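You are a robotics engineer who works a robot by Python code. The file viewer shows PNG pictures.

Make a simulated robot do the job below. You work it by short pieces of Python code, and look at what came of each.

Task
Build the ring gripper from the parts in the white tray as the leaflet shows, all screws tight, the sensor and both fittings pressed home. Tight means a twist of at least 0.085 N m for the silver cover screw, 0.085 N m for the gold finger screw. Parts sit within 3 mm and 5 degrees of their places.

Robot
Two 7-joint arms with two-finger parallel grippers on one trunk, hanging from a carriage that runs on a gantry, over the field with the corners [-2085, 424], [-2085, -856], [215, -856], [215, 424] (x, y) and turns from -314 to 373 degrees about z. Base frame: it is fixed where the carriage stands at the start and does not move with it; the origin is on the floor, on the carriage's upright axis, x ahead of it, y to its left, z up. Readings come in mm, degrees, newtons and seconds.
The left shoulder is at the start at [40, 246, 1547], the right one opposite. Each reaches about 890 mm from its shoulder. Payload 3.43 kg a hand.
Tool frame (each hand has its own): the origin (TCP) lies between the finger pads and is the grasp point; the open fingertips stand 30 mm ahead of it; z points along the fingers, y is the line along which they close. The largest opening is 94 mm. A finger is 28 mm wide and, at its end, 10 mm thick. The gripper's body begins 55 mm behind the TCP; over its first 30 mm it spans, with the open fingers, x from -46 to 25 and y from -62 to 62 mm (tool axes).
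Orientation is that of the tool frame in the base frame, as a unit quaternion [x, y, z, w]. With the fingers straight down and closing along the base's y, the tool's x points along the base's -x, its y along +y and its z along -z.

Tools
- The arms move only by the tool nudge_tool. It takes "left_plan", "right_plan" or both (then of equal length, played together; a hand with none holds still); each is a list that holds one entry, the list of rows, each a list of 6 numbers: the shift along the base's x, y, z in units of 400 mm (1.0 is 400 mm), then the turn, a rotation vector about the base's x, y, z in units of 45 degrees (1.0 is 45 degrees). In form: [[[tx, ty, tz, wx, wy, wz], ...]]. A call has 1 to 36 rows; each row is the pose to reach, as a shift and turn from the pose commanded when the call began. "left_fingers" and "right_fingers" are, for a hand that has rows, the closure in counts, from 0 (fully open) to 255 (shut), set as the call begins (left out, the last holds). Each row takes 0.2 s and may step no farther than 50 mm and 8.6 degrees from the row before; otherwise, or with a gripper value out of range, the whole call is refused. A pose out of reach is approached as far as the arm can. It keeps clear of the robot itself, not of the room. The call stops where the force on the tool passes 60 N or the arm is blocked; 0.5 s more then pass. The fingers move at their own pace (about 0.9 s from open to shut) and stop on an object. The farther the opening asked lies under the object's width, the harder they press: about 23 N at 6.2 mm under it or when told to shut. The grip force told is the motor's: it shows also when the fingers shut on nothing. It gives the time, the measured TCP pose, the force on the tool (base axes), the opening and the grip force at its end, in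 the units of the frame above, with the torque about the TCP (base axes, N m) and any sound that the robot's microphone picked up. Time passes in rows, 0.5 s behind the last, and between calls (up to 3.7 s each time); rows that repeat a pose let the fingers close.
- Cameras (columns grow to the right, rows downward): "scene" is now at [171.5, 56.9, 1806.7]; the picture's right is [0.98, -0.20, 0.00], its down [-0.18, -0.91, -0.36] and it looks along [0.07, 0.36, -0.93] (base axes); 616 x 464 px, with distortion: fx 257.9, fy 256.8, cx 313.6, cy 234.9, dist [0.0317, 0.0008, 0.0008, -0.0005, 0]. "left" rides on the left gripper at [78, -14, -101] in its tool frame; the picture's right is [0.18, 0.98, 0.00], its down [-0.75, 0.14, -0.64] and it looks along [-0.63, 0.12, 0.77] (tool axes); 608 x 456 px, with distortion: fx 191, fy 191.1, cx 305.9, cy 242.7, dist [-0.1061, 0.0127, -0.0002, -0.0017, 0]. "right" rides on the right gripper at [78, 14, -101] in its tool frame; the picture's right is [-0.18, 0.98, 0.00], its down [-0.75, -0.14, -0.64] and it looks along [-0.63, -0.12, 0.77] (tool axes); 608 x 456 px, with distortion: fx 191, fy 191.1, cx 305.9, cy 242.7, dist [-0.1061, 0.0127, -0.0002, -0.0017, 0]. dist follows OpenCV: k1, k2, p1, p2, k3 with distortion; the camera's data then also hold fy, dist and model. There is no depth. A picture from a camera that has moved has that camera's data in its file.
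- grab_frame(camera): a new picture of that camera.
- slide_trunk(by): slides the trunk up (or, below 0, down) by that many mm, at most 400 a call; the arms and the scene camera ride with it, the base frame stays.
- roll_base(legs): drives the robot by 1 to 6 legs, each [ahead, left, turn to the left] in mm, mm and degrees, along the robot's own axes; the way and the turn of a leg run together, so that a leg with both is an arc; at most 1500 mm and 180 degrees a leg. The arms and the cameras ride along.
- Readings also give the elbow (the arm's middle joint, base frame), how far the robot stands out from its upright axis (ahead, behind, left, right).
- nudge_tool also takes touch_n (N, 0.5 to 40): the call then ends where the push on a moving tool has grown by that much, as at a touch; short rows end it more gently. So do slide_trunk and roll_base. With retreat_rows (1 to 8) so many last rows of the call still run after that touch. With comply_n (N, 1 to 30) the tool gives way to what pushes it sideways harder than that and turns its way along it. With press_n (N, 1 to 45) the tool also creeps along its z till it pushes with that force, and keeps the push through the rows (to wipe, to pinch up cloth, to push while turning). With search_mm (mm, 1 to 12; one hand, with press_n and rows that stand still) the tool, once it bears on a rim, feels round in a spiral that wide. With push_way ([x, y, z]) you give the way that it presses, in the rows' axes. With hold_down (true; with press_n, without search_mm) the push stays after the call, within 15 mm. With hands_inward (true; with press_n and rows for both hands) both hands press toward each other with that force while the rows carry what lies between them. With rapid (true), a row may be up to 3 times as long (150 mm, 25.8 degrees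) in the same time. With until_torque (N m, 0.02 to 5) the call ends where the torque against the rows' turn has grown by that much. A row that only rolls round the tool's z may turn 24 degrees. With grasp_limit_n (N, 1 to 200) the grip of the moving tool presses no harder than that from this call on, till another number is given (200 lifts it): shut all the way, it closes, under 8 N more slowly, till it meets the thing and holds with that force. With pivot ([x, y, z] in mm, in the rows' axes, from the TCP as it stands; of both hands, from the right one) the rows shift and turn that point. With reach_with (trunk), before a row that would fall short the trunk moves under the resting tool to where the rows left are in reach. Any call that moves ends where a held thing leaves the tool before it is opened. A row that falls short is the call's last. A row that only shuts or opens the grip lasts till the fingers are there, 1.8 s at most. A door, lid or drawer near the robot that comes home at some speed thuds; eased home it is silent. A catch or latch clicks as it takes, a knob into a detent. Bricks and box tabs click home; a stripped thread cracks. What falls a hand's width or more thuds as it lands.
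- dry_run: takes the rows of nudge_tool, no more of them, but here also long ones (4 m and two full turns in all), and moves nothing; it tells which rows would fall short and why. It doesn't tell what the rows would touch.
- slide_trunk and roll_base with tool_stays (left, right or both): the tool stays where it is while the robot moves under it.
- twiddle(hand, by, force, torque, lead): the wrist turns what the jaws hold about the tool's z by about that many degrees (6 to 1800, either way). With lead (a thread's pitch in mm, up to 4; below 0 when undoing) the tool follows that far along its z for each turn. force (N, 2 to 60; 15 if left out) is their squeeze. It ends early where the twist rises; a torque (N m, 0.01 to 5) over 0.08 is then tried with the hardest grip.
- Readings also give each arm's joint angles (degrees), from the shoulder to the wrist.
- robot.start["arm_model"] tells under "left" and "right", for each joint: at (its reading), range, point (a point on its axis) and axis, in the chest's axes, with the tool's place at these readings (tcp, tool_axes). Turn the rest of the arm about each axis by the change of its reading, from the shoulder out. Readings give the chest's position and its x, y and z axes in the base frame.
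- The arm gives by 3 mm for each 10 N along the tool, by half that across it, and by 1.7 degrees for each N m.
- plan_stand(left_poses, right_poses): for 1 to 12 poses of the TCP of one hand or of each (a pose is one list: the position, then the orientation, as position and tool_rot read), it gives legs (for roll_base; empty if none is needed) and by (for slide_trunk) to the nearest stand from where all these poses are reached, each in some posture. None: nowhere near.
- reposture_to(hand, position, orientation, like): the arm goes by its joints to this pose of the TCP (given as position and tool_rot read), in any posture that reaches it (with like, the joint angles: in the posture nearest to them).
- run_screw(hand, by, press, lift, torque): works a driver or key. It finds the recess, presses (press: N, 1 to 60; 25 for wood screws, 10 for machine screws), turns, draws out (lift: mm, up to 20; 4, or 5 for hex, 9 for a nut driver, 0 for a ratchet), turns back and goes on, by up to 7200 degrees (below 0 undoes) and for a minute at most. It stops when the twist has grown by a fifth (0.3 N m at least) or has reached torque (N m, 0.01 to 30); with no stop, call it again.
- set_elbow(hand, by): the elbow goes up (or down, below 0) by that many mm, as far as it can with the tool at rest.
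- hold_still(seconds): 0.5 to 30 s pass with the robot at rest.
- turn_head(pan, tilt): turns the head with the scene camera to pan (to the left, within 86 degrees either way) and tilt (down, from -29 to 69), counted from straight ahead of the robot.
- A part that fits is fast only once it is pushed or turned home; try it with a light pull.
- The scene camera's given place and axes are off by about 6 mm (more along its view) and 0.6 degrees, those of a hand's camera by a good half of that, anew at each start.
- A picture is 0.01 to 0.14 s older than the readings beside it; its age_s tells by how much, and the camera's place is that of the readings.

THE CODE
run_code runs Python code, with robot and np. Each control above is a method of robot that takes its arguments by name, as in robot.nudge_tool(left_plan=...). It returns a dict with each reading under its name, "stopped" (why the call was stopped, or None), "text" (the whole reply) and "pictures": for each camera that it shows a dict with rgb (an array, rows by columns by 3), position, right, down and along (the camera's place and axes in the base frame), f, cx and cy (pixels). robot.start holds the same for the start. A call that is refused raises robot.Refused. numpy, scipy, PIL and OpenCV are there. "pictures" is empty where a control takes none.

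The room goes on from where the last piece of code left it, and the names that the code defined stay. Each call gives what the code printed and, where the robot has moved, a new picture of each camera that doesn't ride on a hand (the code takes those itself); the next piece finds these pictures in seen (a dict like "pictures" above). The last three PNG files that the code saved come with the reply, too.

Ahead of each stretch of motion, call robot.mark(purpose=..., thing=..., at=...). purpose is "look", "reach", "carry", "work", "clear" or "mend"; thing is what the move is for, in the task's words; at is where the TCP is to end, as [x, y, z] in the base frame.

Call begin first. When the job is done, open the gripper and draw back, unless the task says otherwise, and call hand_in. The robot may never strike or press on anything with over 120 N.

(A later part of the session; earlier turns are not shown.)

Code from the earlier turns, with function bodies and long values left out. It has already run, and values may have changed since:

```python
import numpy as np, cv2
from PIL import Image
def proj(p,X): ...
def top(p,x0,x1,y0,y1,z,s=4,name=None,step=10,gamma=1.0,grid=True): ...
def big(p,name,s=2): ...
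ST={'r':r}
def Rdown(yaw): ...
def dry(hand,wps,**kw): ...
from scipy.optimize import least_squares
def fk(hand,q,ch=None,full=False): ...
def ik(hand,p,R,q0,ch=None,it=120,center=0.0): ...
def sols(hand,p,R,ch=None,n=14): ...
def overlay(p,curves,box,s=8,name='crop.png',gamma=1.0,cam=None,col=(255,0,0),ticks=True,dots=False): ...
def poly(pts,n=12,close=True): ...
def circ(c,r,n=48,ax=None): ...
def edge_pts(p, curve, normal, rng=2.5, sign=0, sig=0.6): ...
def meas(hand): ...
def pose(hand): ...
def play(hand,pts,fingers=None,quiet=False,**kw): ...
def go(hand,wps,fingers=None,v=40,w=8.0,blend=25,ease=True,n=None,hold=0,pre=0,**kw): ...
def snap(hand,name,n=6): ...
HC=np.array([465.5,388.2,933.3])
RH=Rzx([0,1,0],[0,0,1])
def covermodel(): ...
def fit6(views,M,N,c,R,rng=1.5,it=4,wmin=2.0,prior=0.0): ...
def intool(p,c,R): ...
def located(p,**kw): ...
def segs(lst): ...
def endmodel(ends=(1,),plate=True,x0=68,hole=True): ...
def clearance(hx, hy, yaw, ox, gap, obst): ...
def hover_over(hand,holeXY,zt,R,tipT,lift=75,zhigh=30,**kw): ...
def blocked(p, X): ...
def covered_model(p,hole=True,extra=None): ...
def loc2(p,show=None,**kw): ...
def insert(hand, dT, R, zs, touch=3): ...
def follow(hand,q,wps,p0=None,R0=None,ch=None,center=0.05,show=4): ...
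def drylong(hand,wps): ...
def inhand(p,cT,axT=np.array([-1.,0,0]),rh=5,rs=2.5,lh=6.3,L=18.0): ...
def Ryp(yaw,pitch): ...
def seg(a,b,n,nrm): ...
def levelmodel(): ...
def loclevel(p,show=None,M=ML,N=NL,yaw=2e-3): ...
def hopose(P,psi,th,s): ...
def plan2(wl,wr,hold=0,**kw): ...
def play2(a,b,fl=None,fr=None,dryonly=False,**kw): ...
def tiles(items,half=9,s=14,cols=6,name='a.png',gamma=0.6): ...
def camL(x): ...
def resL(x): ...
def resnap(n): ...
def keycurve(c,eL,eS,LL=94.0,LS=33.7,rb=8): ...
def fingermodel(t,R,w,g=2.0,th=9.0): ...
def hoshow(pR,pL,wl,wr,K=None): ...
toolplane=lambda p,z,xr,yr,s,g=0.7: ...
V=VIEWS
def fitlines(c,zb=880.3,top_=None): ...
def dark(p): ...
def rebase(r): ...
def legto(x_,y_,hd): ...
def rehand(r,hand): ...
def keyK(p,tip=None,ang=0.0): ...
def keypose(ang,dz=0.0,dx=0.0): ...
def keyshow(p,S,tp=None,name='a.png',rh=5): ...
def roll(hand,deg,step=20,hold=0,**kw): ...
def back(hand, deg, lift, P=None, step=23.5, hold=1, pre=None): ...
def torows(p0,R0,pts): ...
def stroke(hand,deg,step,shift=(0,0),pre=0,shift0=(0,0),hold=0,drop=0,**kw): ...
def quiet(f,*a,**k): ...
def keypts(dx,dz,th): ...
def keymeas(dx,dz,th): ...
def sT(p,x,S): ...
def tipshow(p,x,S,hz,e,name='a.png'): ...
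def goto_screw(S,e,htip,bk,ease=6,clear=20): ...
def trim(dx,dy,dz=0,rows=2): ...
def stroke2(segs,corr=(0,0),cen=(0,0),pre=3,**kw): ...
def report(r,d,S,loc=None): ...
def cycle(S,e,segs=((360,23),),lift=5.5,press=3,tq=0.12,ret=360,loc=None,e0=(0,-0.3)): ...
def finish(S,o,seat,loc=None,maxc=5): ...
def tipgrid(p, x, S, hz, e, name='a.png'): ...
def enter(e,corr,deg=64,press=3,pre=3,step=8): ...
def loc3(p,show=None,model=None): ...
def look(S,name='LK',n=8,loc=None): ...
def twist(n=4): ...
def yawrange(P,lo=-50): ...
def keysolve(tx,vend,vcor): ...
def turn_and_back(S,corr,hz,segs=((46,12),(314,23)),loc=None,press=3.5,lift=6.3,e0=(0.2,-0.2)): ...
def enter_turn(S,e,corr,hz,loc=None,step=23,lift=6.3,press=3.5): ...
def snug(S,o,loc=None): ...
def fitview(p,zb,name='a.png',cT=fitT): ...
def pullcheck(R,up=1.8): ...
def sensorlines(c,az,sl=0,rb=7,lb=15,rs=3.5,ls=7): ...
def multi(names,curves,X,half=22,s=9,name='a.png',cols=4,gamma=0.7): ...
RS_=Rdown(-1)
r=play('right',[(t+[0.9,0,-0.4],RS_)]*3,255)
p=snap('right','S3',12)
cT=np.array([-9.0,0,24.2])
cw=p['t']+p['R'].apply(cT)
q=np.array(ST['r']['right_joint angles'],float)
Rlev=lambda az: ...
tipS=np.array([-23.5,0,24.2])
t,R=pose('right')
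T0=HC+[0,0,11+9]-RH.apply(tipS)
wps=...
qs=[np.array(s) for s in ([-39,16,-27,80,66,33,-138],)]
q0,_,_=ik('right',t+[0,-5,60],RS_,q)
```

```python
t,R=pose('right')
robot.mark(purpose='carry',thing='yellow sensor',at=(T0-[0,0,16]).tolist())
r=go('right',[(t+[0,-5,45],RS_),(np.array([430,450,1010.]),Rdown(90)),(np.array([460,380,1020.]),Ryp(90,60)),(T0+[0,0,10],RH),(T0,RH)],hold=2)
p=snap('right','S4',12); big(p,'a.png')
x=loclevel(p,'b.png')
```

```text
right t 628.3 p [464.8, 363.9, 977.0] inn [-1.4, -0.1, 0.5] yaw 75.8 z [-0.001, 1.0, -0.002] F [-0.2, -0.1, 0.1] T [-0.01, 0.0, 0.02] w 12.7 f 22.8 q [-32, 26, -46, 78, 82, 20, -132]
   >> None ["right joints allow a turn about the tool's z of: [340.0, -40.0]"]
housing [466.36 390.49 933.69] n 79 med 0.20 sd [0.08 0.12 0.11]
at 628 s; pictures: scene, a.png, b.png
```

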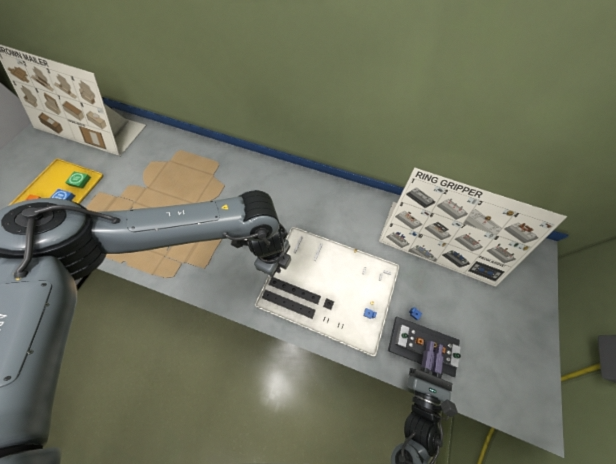

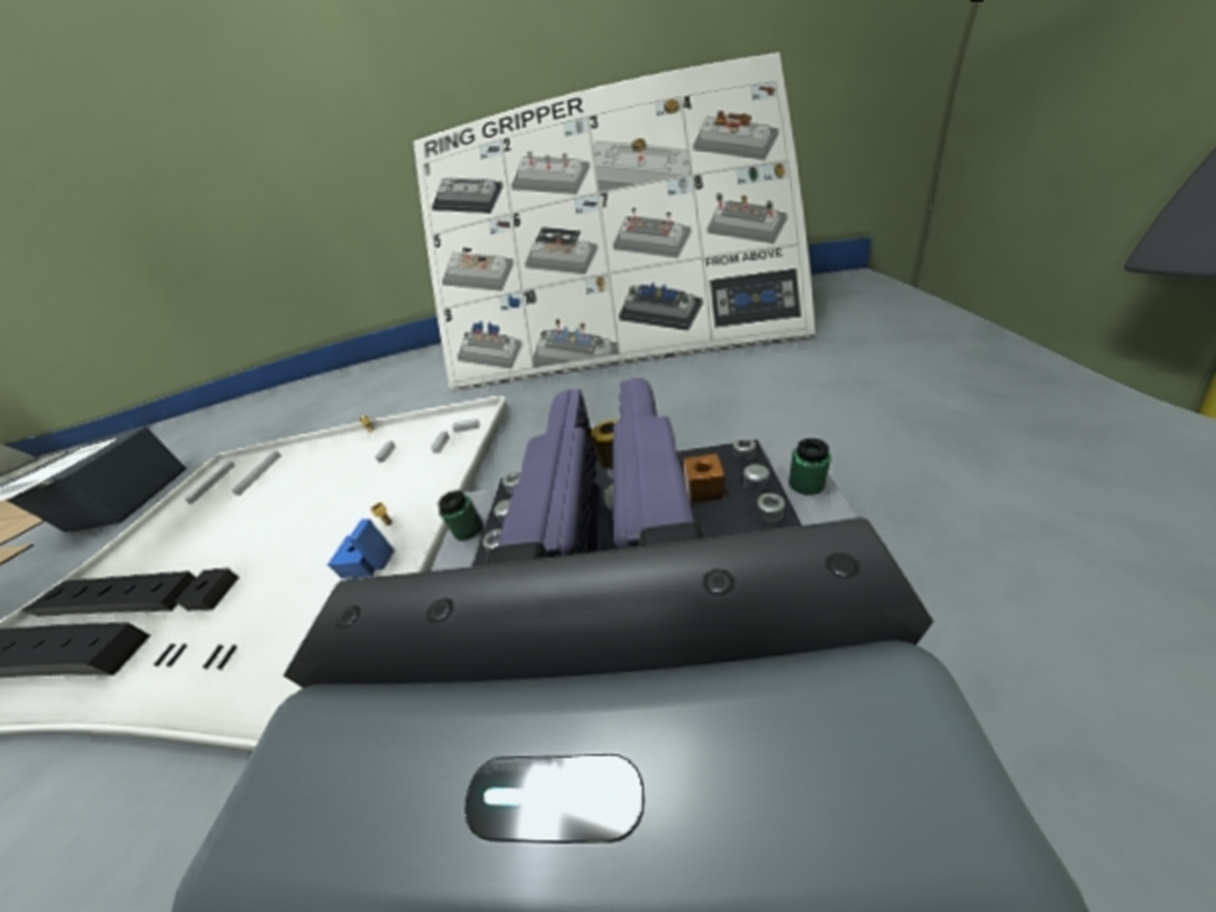

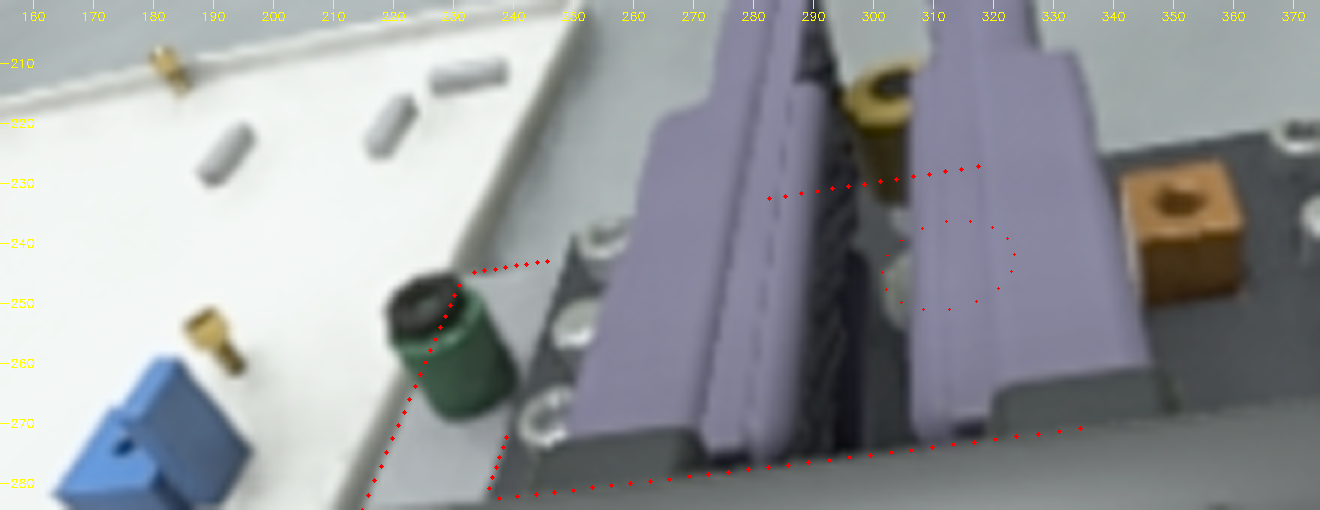

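```python
p=V['S4']
# positions of the screw heads from an earlier top view
q=V['FC4']; xq=quiet(loc3,q) if False else None
def feats(c):
    L=[circ(c+[54.2*s,0,11],5) for s in (1,-1)]+[circ(c+[54.2*s,18.5*u,12],5) for s in (1,-1) for u in (1,-1)]+[circ(c+[76*s,0,18],6.1) for s in (1,-1)]+[circ(c+[76*s,0,0],7) for s in (1,-1)]
    L+=[poly([c+[-64.2,-29,6],c+[64.2,-29,6],c+[64.2,29,6],c+[-64.2,29,6]],60),circ(c+[0,0,11],9),poly([c+[33.2+7*a,7.35*b,16.3] for a,b in ((1,1),(1,-1),(-1,-1),(-1,1))]),circ(c+[33.2,0,16.3],2.5)]
    return L
a=overlay(p,feats(HC),(330,205,430,275),12,'a.png',0.7,dots=True)
a=overlay(p,feats(HC),(210,205,320,285),11,'b.png',0.7,dots=True)
```

```text
at 628 s; pictures: a.png, b.png
```

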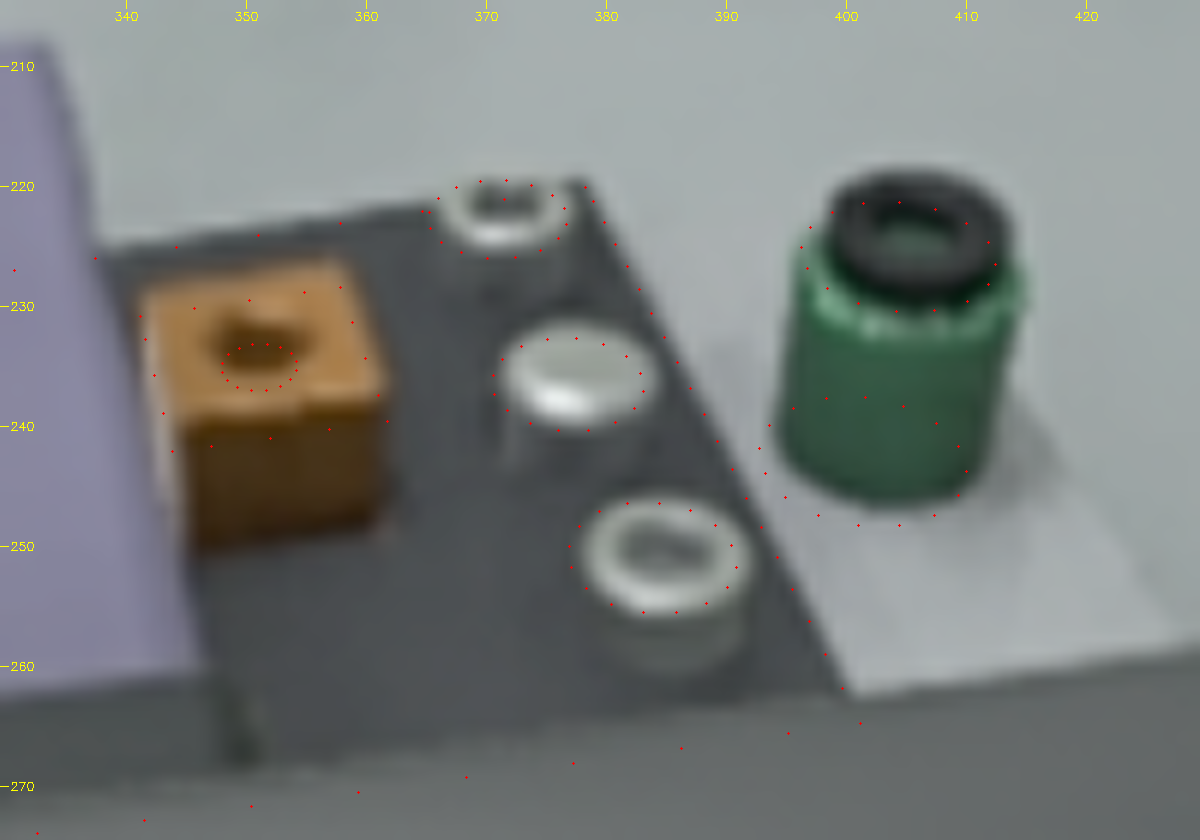

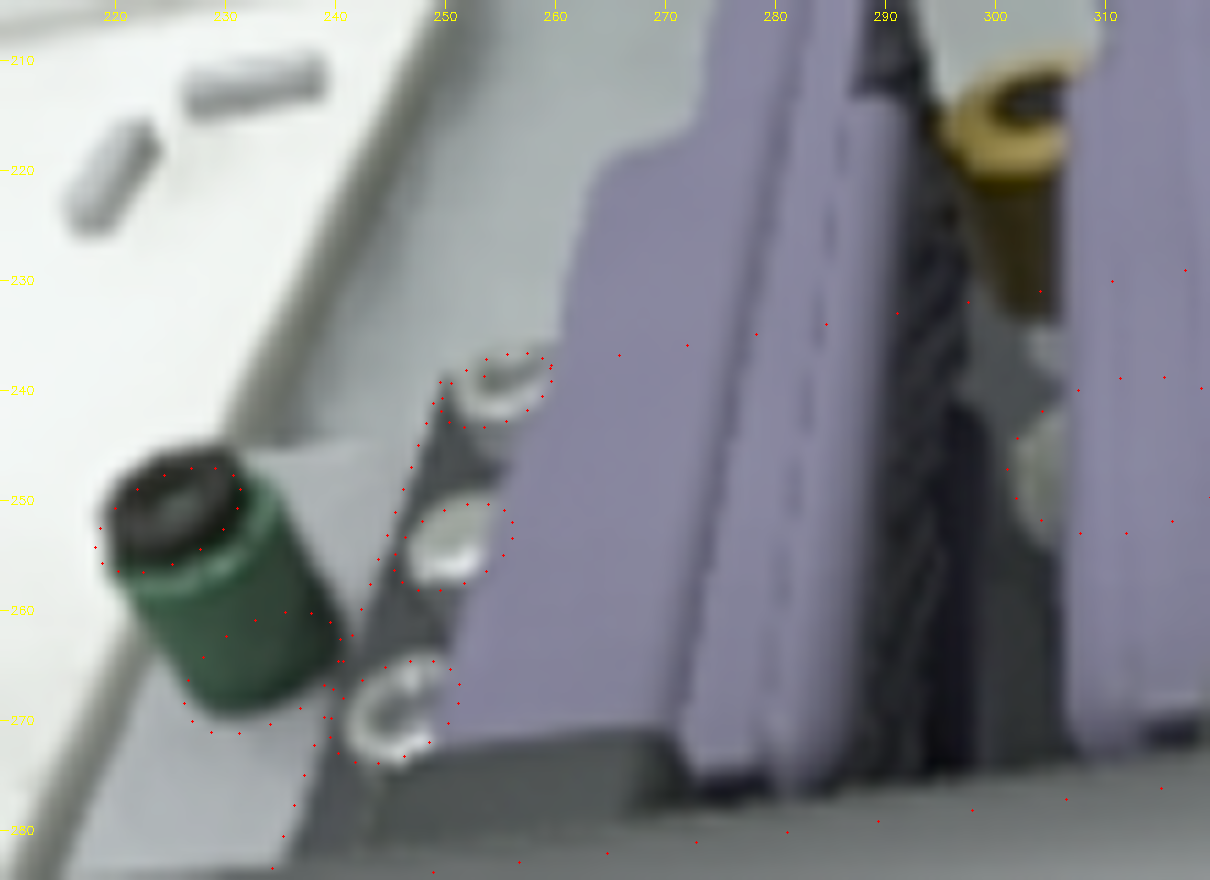

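```python
def fitfeat(p,Ms,Ns,zw=0.3,c0=None,rng=2.5,show=None,box=(210,205,435,285)):
    M=np.concatenate(Ms);N=np.concatenate(Ns); c=(HC if c0 is None else c0).copy()
    for it in range(5):
        Q,w,ok=edge_pts(p,c+M,N,rng if it<2 else 1.3); ok&=w>1.5
        uv=proj(p,Q[ok]); W=np.sqrt(np.clip(w[ok]/10,0,1)); Mo,No=M[ok],N[ok]; T=np.cross(No,[0,0,1.])
        def res(c):
            a=proj(p,c+Mo); tt=proj(p,c+Mo+T)-a; tt/=np.linalg.norm(tt,axis=1,keepdims=True); d=uv-a
            return np.r_[(d[:,0]*tt[:,1]-d[:,1]*tt[:,0])*W,(c[2]-HC[2])*zw]
        s=least_squares(res,c,loss='cauchy',f_scale=0.3); c=s.x
    print('housing',c.round(2),'d',(c-HC).round(2),'n',ok.sum(),'med %.2f'%np.median(np.abs(s.fun)))
    if show: overlay(p,[q for q in (c+M)[ok]],box,6,show,0.7)
    return c
def arc(c,r,a0=0,a1=360,n=24):
    t=np.radians(np.linspace(a0,a1,n,endpoint=False)); N=np.c_[np.cos(t),np.sin(t),0*t]; return np.array(c)+r*N,N
def seg(a,b,nn,n=16): return np.linspace(a,b,n),np.tile(np.r_[nn,0.],(n,1))
E=[seg((30,29,6),(47,29,6),(0,1)),seg((64.2,-24,6),(64.2,27,6),(1,0),24),seg((-64.2,-26,6),(-64.2,-14,6),(1,0),8),seg((-64.2,0,6),(-64.2,26,6),(1,0),16),seg((-84,29,0),(-72,29,0),(0,1),8)]
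for zw in (0.05,3):
    c1=fitfeat(p,[e[0] for e in E],[e[1] for e in E],zw,HC+[0,1.5,0],show='a.png')
C=[arc((54.2,0,11),5),arc((-54.2,0,11),5,100,290,12)]
for zw in (0.05,3):
    c2=fitfeat(p,[e[0] for e in C],[e[1] for e in C],zw,HC+[0,1.5,0],rng=1.8,show='b.png')
print(meas('right')[0],pose('right')[0])
```

```text
housing [465.99 389.54 933.2 ] d [ 0.49  1.34 -0.1 ] n 70 med 0.07
housing [465.98 389.49 933.24] d [ 0.48  1.29 -0.06] n 70 med 0.08
housing [466.57 389.05 933.49] d [1.07 0.85 0.19] n 36 med 0.11
housing [466.58 389.19 933.35] d [1.08 0.99 0.05] n 36 med 0.12
[464.09 363.87 977.33] [464.79 363.94 977.05]
at 628 s; pictures: a.png, b.png
```

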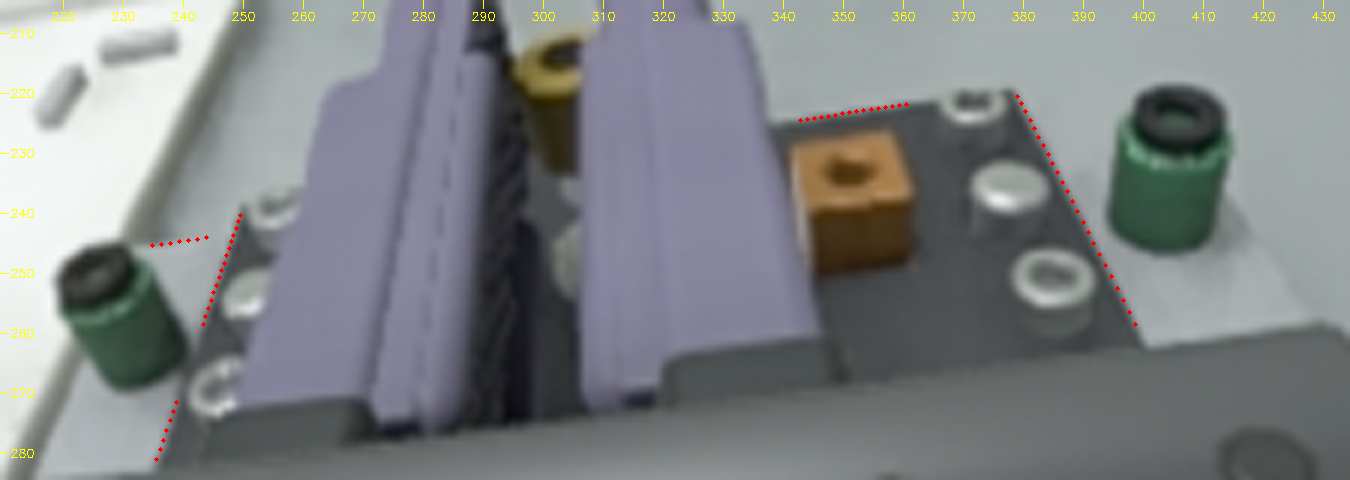

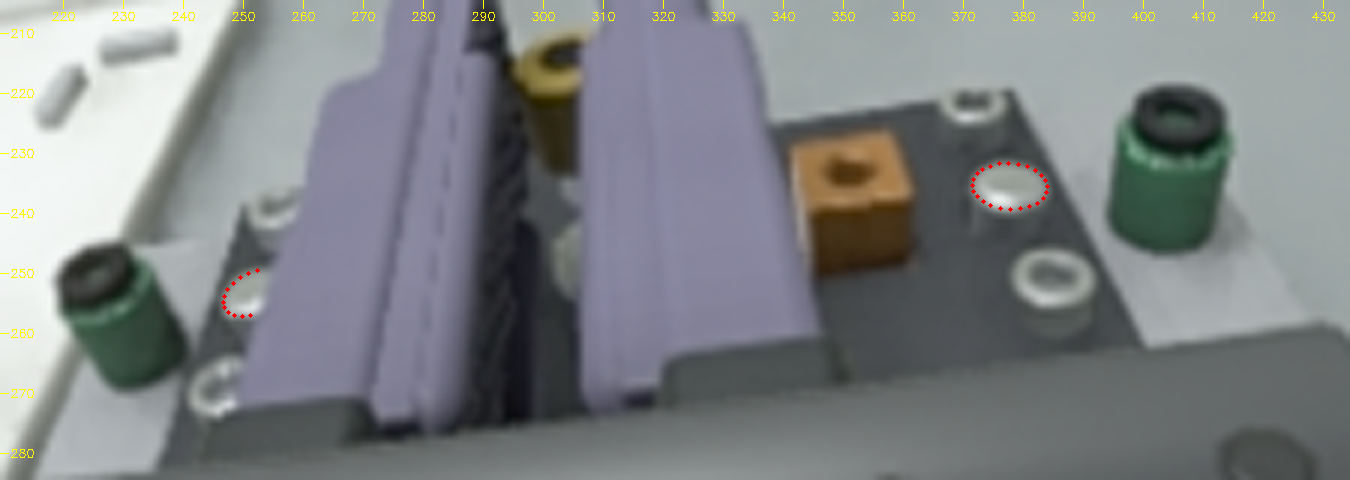

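```python
t,R=pose('right')
r=play('right',[(t+[0.6,0.7,-4],RH),(t+[0.9,1.0,-7],RH),(t+[0.9,1.0,-7],RH)])
p=snap('right','S5',12)
c1=fitfeat(p,[e[0] for e in E],[e[1] for e in E],0.3,HC+[0.5,1.2,0],show='a.png')
c2=fitfeat(p,[e[0] for e in C],[e[1] for e in C],0.3,HC+[0.5,1.2,0],rng=1.8)
tipS=np.array([-23.5,0,24.4])
print('tip',p['t']+p['R'].apply(tipS))
cw=p['t']+p['R'].apply([-9,0,24.4])
overlay(p,[circ(cw+[0,0,7],7),circ(cw-[0,0,7],7),circ(cw-[0,0,14.5],4),circ(c1+[0,0,11],9)],(285,200,330,260),16,'b.png',0.6,dots=True)
```

```text
right t 629.2 p [465.4, 365.3, 970.0] inn [-0.9, 1.1, 0.0] yaw 75.4 z [-0.001, 1.0, -0.002] F [1.0, 0.2, 0.0] T [-0.01, 0.01, -0.03] w 12.7 f 22.9 q [-33, 23, -42, 77, 79, 23, -131]
   >> None ["right joints allow a turn about the tool's z of: [310.0, -40.0]"]
housing [464.86 389.43 933.49] d [-0.64  1.23  0.19] n 71 med 0.11
housing [465.54 389.84 933.23] d [ 0.04  1.64 -0.07] n 36 med 0.20
tip [465.35 389.63 946.5 ]
at 629 s; pictures: scene, a.png, b.png
```

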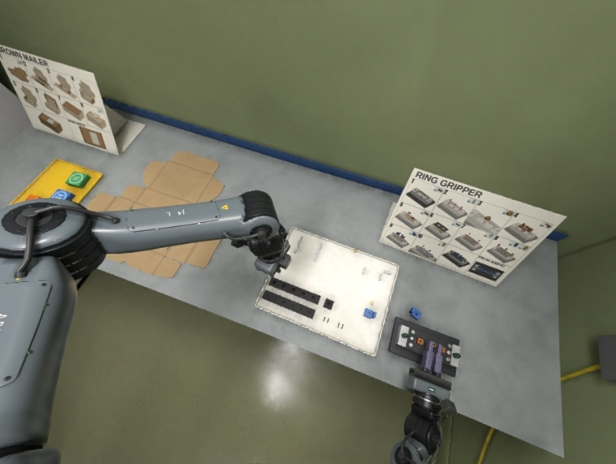

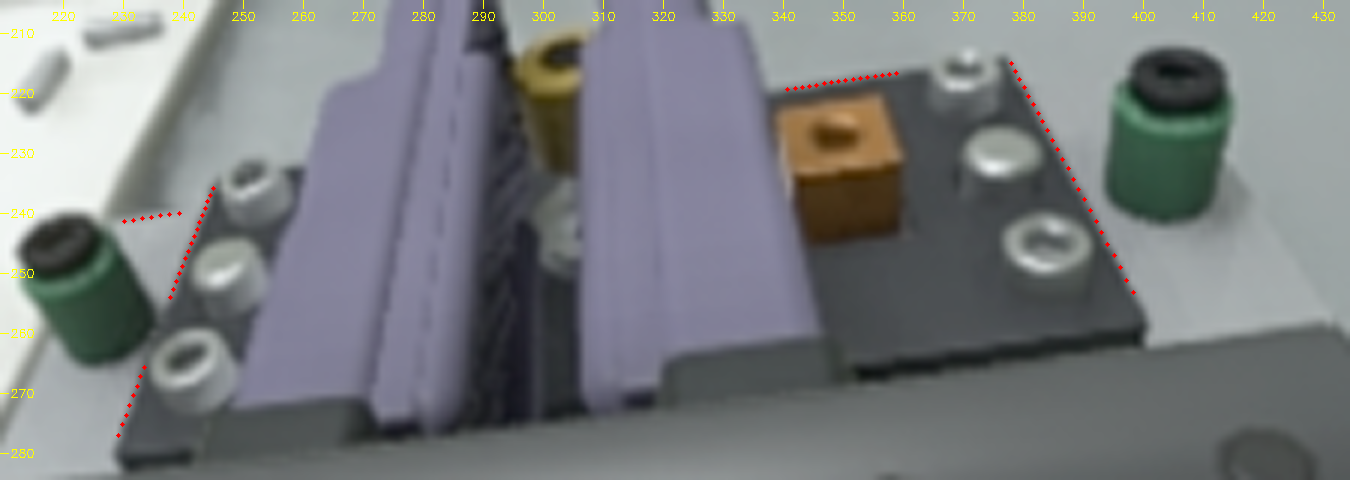

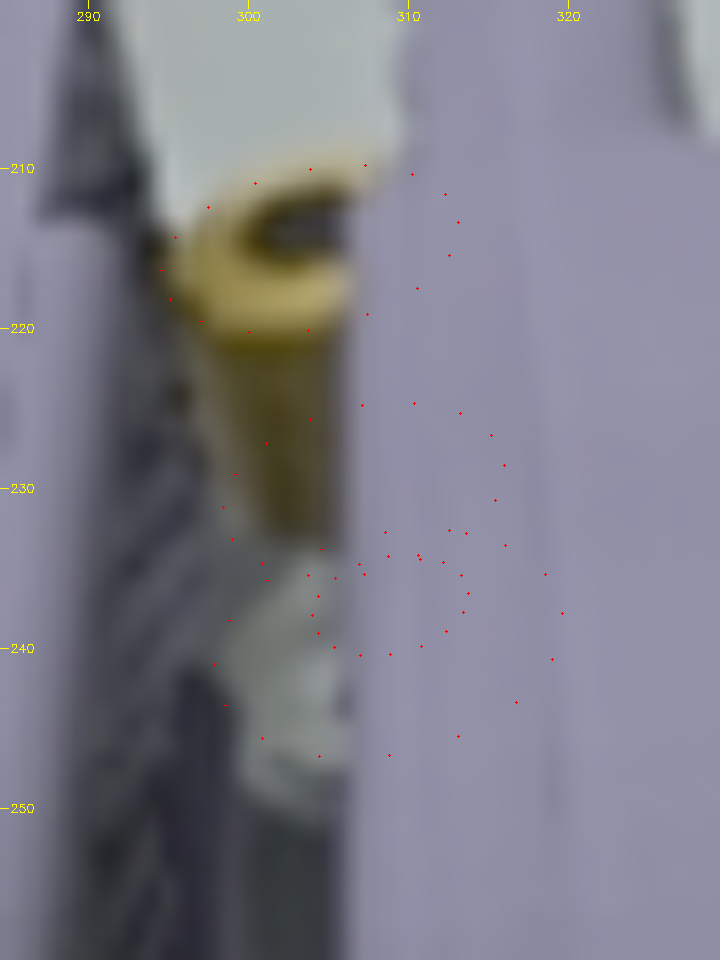

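```python
t,R=pose('right'); z0=t[2]
r=play('right',[(t+[-0.15,0,-z],RH) for z in (1.5,3,4.5,6,7.5,8.7,9.7)],touch_n=3)
print('down',z0-pose('right')[0][2],meas('right')[0])
```

```text
right t 630.4 p [465.1, 365.5, 968.2] inn [-0.7, 0.7, 0.0] yaw -120.7 z [0.005, 1.0, 0.006] F [0.4, 0.7, 1.3] T [0.04, -0.04, 0.03] w 12.7 f 22.8 q [-34, 21, -39, 76, 78, 25, -132]
   >> stopped in row 3 (right hand): the force on the tool changed by as much as was asked; the commanded pose now lies on the row's line, as far along as the tool got ["right joints allow a turn about the tool's z of: [300.0, -40.0]", "stopped in row 3 (right hand): the force on the tool changed by as much as was asked; the commanded pose now lies on the row's line, as far along as the tool got"]
down 1.8328122303163354 [464.65 365.94 968.22]
at 630 s; pictures: scene
```

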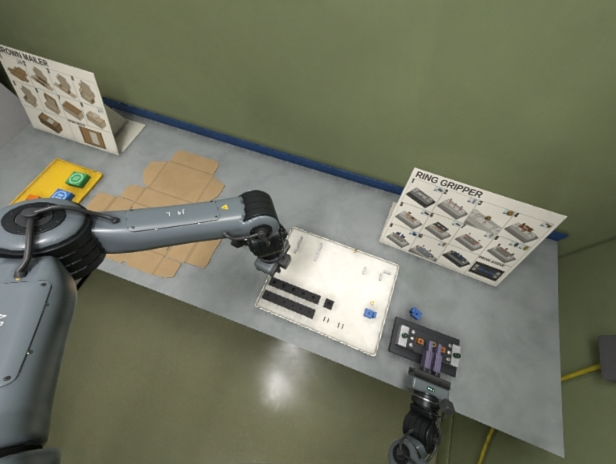

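```python
p=snap('right','S6',14)
c1=fitfeat(p,[e[0] for e in E],[e[1] for e in E],0.3,HC+[0,1.2,0])
c2=fitfeat(p,[e[0] for e in C],[e[1] for e in C],0.3,HC+[0,1.2,0],rng=1.8)
print('tip',p['t']+p['R'].apply(tipS))
cw=p['t']+p['R'].apply([-9,0,24.4])
a=overlay(p,[circ(cw+[0,0,7],7),circ(cw-[0,0,7],7),circ(cw-[0,0,14.5],4),circ(c1+[0,0,11],9)],(288,203,322,255),14,None,0.6,dots=True)
b=overlay(V['S5'],[],(288,203,322,255),14,None,0.6); d=overlay(V['S4'],[],(288,203,322,255),14,None,0.6)
Image.fromarray(np.hstack([a,b,d])).save('a.png')
# the boss from above, earlier
q=V['S0']; xq=quiet(loc2,q); print(xq)
top(q,xq[0]-15,xq[0]+15,xq[1]-15,xq[1]+15,xq[2]+11,s=25,name='b.png',step=2,gamma=0.7);
```

```text
housing [465.32 388.85 933.79] d [-0.18  0.65  0.49] n 72 med 0.09
housing [465.85 389.33 933.63] d [0.35 1.13 0.33] n 36 med 0.16
tip [465.34 390.   944.86]
[465.5  387.96 934.32   0.55]
at 630 s; pictures: a.png, b.png
```

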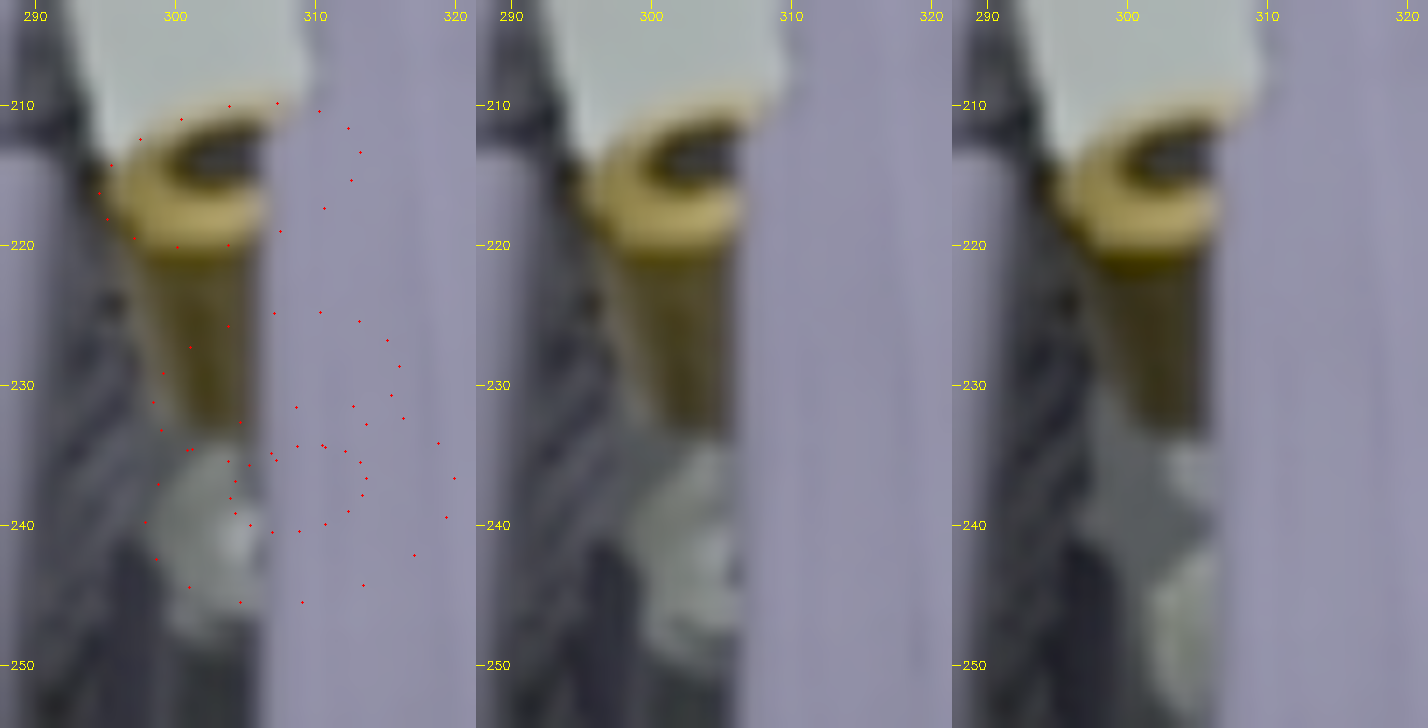

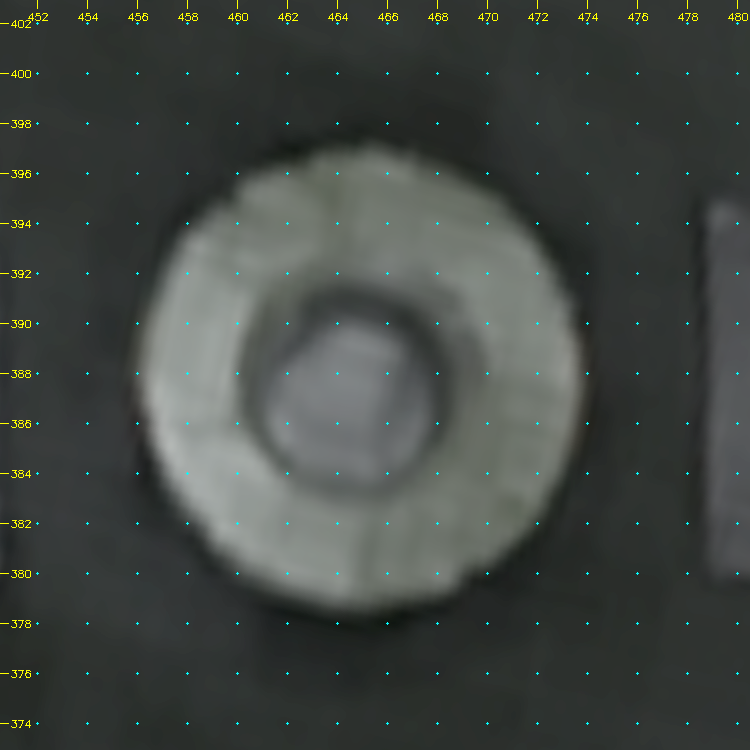

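```python
t,R=pose('right'); z1=t[2]
d=np.array([-0.3,-1.6,0])
r=play('right',[(t+d*0.6+[0,0,0.6],RH),(t+d+[0,0,0.5],RH)]+[(t+d+[0,0,-z],RH) for z in (0.3,1.3,2.5,4,5.5,6.7,7.7)],touch_n=3.5)
print('down',z1-pose('right')[0][2],meas('right')[0])
```

```text
right t 632.1 p [465.0, 363.6, 967.0] inn [-0.1, -1.8, 0.4] yaw 79.4 z [-0.002, 1.0, -0.002] F [0.8, -0.4, -0.1] T [-0.02, -0.02, -0.03] w 12.7 f 23.4 q [-37, 18, -31, 79, 70, 30, -135]
   >> stopped in row 6 (right hand): the force on the tool changed by as much as was asked; the commanded pose now lies on the row's line, as far along as the tool got ["right joints allow a turn about the tool's z of: [250.0, -40.0]", "stopped in row 6 (right hand): the force on the tool changed by as much as was asked; the commanded pose now lies on the row's line, as far along as the tool got"]
down 1.2284288886016839 [464.93 363.31 966.99]
at 632 s; pictures: scene
```

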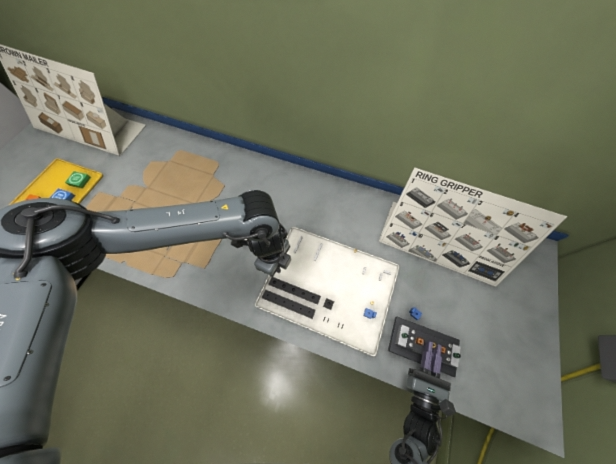

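```python
p=snap('right','S7',14)
c1=fitfeat(p,[e[0] for e in E],[e[1] for e in E],0.3,HC+[0,1.0,0])
c2=fitfeat(p,[e[0] for e in C],[e[1] for e in C],0.3,HC+[0,1.0,0],rng=1.8)
print('tip',p['t']+p['R'].apply(tipS))
cw=p['t']+p['R'].apply([-9,0,24.4])
a=overlay(p,[circ(cw+[0,0,7],7),circ(cw-[0,0,7],7),circ(cw-[0,0,14.5],4),circ(c1+[0,0,11],9)],(288,203,322,255),14,None,0.6,dots=True)
b=overlay(V['S7'],[],(288,203,322,255),14,None,0.6); d=overlay(V['S6'],[],(288,203,322,255),14,None,0.6)
Image.fromarray(np.hstack([a,b,d])).save('a.png')
```

```text
housing [465.08 389.73 934.1 ] d [-0.42  1.53  0.8 ] n 71 med 0.10
housing [465.81 390.29 933.59] d [0.31 2.09 0.29] n 36 med 0.17
tip [464.98 387.99 943.43]
at 632 s; pictures: a.png
```

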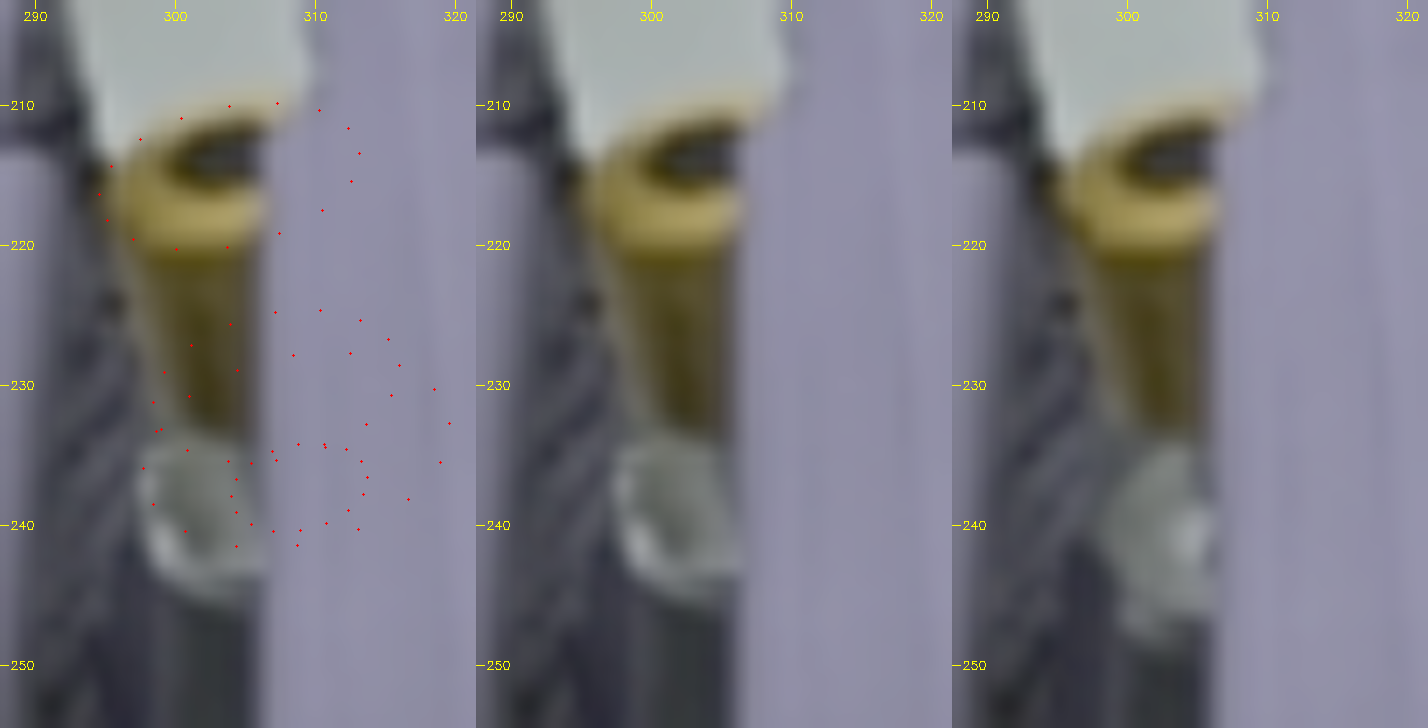

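```python
t,R=pose('right'); z2=t[2]
robot.mark(purpose='work',thing='yellow sensor',at=[float(t[0]),float(t[1]),float(t[2]-6)])
r=play('right',[(t+[0,0.3,0],RH)]*4,press_n=8,push_way=[0,0,-1])
print('down',z2-meas('right')[0][2],meas('right')[0],r.get('right_mean force'))
p=snap('right','S8',14)
c1=fitfeat(p,[e[0] for e in E],[e[1] for e in E],0.3,HC+[0,1.3,0])
print('tip rel',p['t']+p['R'].apply(tipS)-c1)
cw=p['t']+p['R'].apply([-9,0,24.4])
a=overlay(p,[circ(cw+[0,0,7],7),circ(cw-[0,0,7],7),circ(cw-[0,0,14.5],4),circ(c1+[0,0,11],9)],(288,203,322,255),14,None,0.6,dots=True)
b=overlay(V['S8'],[],(288,203,322,255),14,None,0.6); d=overlay(V['S7'],[],(288,203,322,255),14,None,0.6)
Image.fromarray(np.hstack([a,b,d])).save('a.png')
```

```text
right t 633.2 p [464.8, 363.7, 962.7] inn [-0.8, -0.6, -4.4] yaw 85.4 z [-0.001, 1.0, -0.002] F [0.5, -1.1, 0.7] T [0.01, -0.02, 0.0] w 12.7 f 23.0 q [-37, 18, -31, 78, 70, 30, -135]
   >> None ["right joints allow a turn about the tool's z of: [240.0, -40.0]"]
down 4.350962212802983 [464.24 363.36 962.64] [0.49, -1.77, 1.2]
housing [464.78 389.72 933.37] d [-0.72  1.52  0.07] n 72 med 0.10
tip rel [ 0.01 -1.69  5.75]
at 633 s; pictures: scene, a.png
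```

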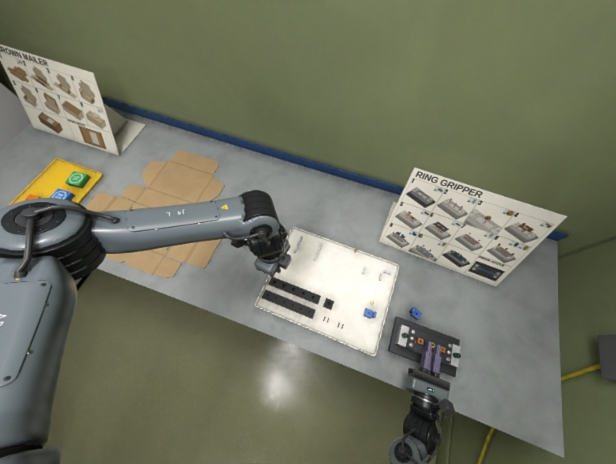

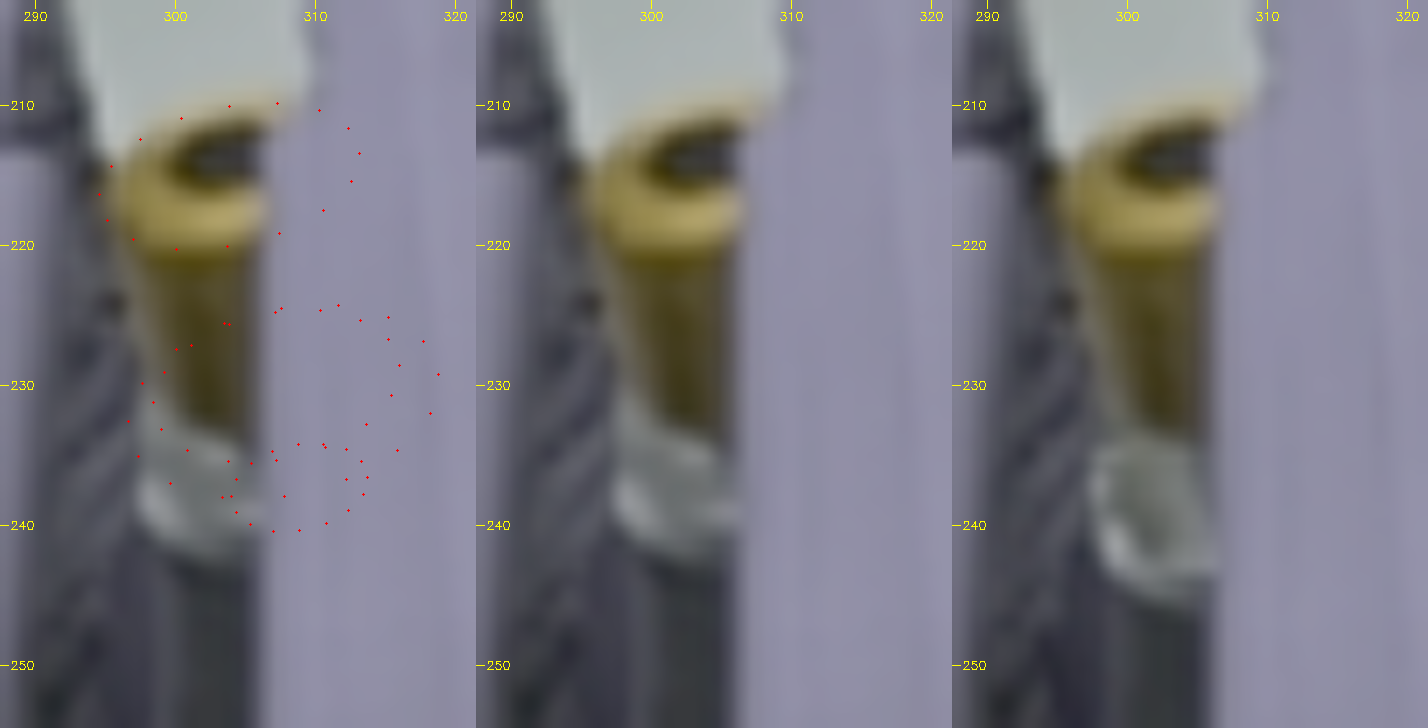

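```python
t,R=pose('right'); z3=meas('right')[0][2]
r=play('right',[(t+[0,-0.25,0],RH)]*6,press_n=15,push_way=[0,0,-1])
print('down',z3-meas('right')[0][2],meas('right')[0],r.get('right_mean force'))
p=snap('right','S9',14)
c1=fitfeat(p,[e[0] for e in E],[e[1] for e in E],0.3,HC+[-0.5,1.3,0])
print('tip rel',p['t']+p['R'].apply(tipS)-c1)
cw=p['t']+p['R'].apply([-9,0,24.4])
a=overlay(p,[circ(cw+[0,0,7],7),circ(cw-[0,0,7],7),circ(cw-[0,0,14.5],4),circ(c1+[0,0,11],9)],(288,203,322,255),14,None,0.6,dots=True)
b=overlay(V['S9'],[],(288,203,322,255),14,None,0.6); d=overlay(V['S8'],[],(288,203,322,255),14,None,0.6)
Image.fromarray(np.hstack([a,b,d])).save('a.png')
```

```text
right t 634.9 p [464.9, 364.0, 958.1] inn [0.3, 1.7, -4.6] yaw -84.6 z [-0.003, 1.0, 0.009] F [-0.1, -4.9, 12.6] T [0.31, -0.04, 0.01] w 12.7 f 23.3 q [-36, 17, -31, 76, 70, 32, -134]
   >> None ["right joints allow a turn about the tool's z of: [240.0, -40.0]", 'heard: snap']
down 2.648580681651083 [465.11 363.65 959.99] [-0.03, -4.88, 12.41]
code231:7: RuntimeWarning: invalid value encountered in divide
  a=proj(p,c+Mo); tt=proj(p,c+Mo+T)-a; tt/=np.linalg.norm(tt,axis=1,keepdims=True); d=uv-a
housing [464.65 390.2  931.75] d [-0.85  2.   -1.55] n 71 med 0.11
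tip rel [ 0.14 -1.62  3.1 ]
at 635 s; pictures: scene, a.png
```

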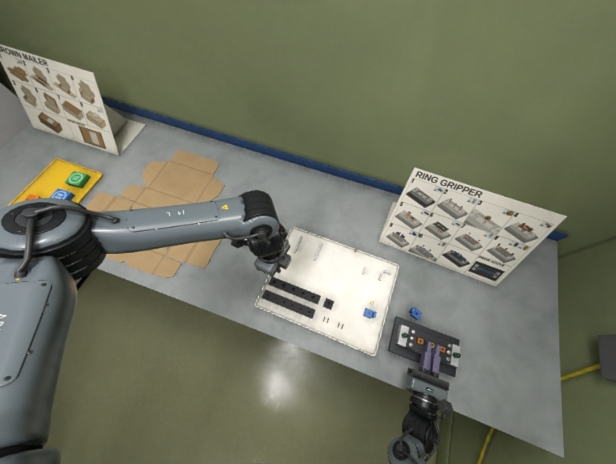

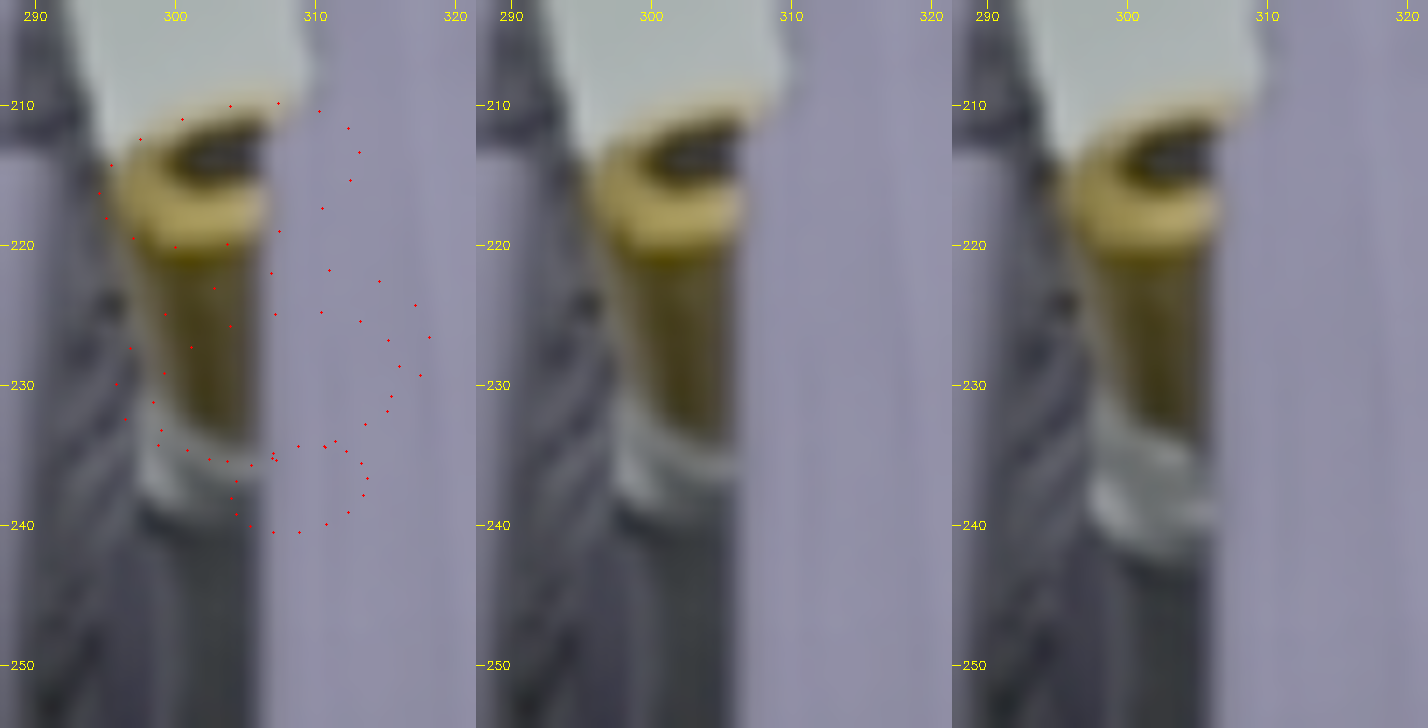

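```python
t,R=pose('right'); z4=meas('right')[0][2]
d=np.array([0,-1.2,2.9])
r=play('right',[(t+d*[1,1,0.6],RH)]+[(t+d,RH)]*3); print(r.get('right_mean force'),meas('right')[0][2]-z4)
p=snap('right','S10',10)
c1=fitfeat(p,[e[0] for e in E],[e[1] for e in E],0.3,HC+[-0.5,1.3,0])
print('tip rel',p['t']+p['R'].apply(tipS)-c1)
b=overlay(V['S10'],[],(288,203,322,255),14,None,0.6); d=overlay(V['S9'],[],(288,203,322,255),14,None,0.6)
Image.fromarray(np.hstack([b,d])).save('a.png')
```

```text
right t 635.7 p [464.8, 362.9, 960.5] inn [-0.3, 0.7, -1.0] yaw -29.9 z [0.003, 1.0, 0.0] F [0.9, 0.7, 3.2] T [0.18, -0.04, -0.01] w 12.7 f 23.3 q [-36, 17, -31, 76, 70, 31, -134]
   >> None ["right joints allow a turn about the tool's z of: [240.0, -40.0]"]
[0.83, 0.45, 3.52] 0.551950988536646
housing [464.83 389.09 933.96] d [-0.67  0.89  0.66] n 71 med 0.12
tip rel [ 0.05 -1.75  3.1 ]
at 636 s; pictures: scene, a.png
```

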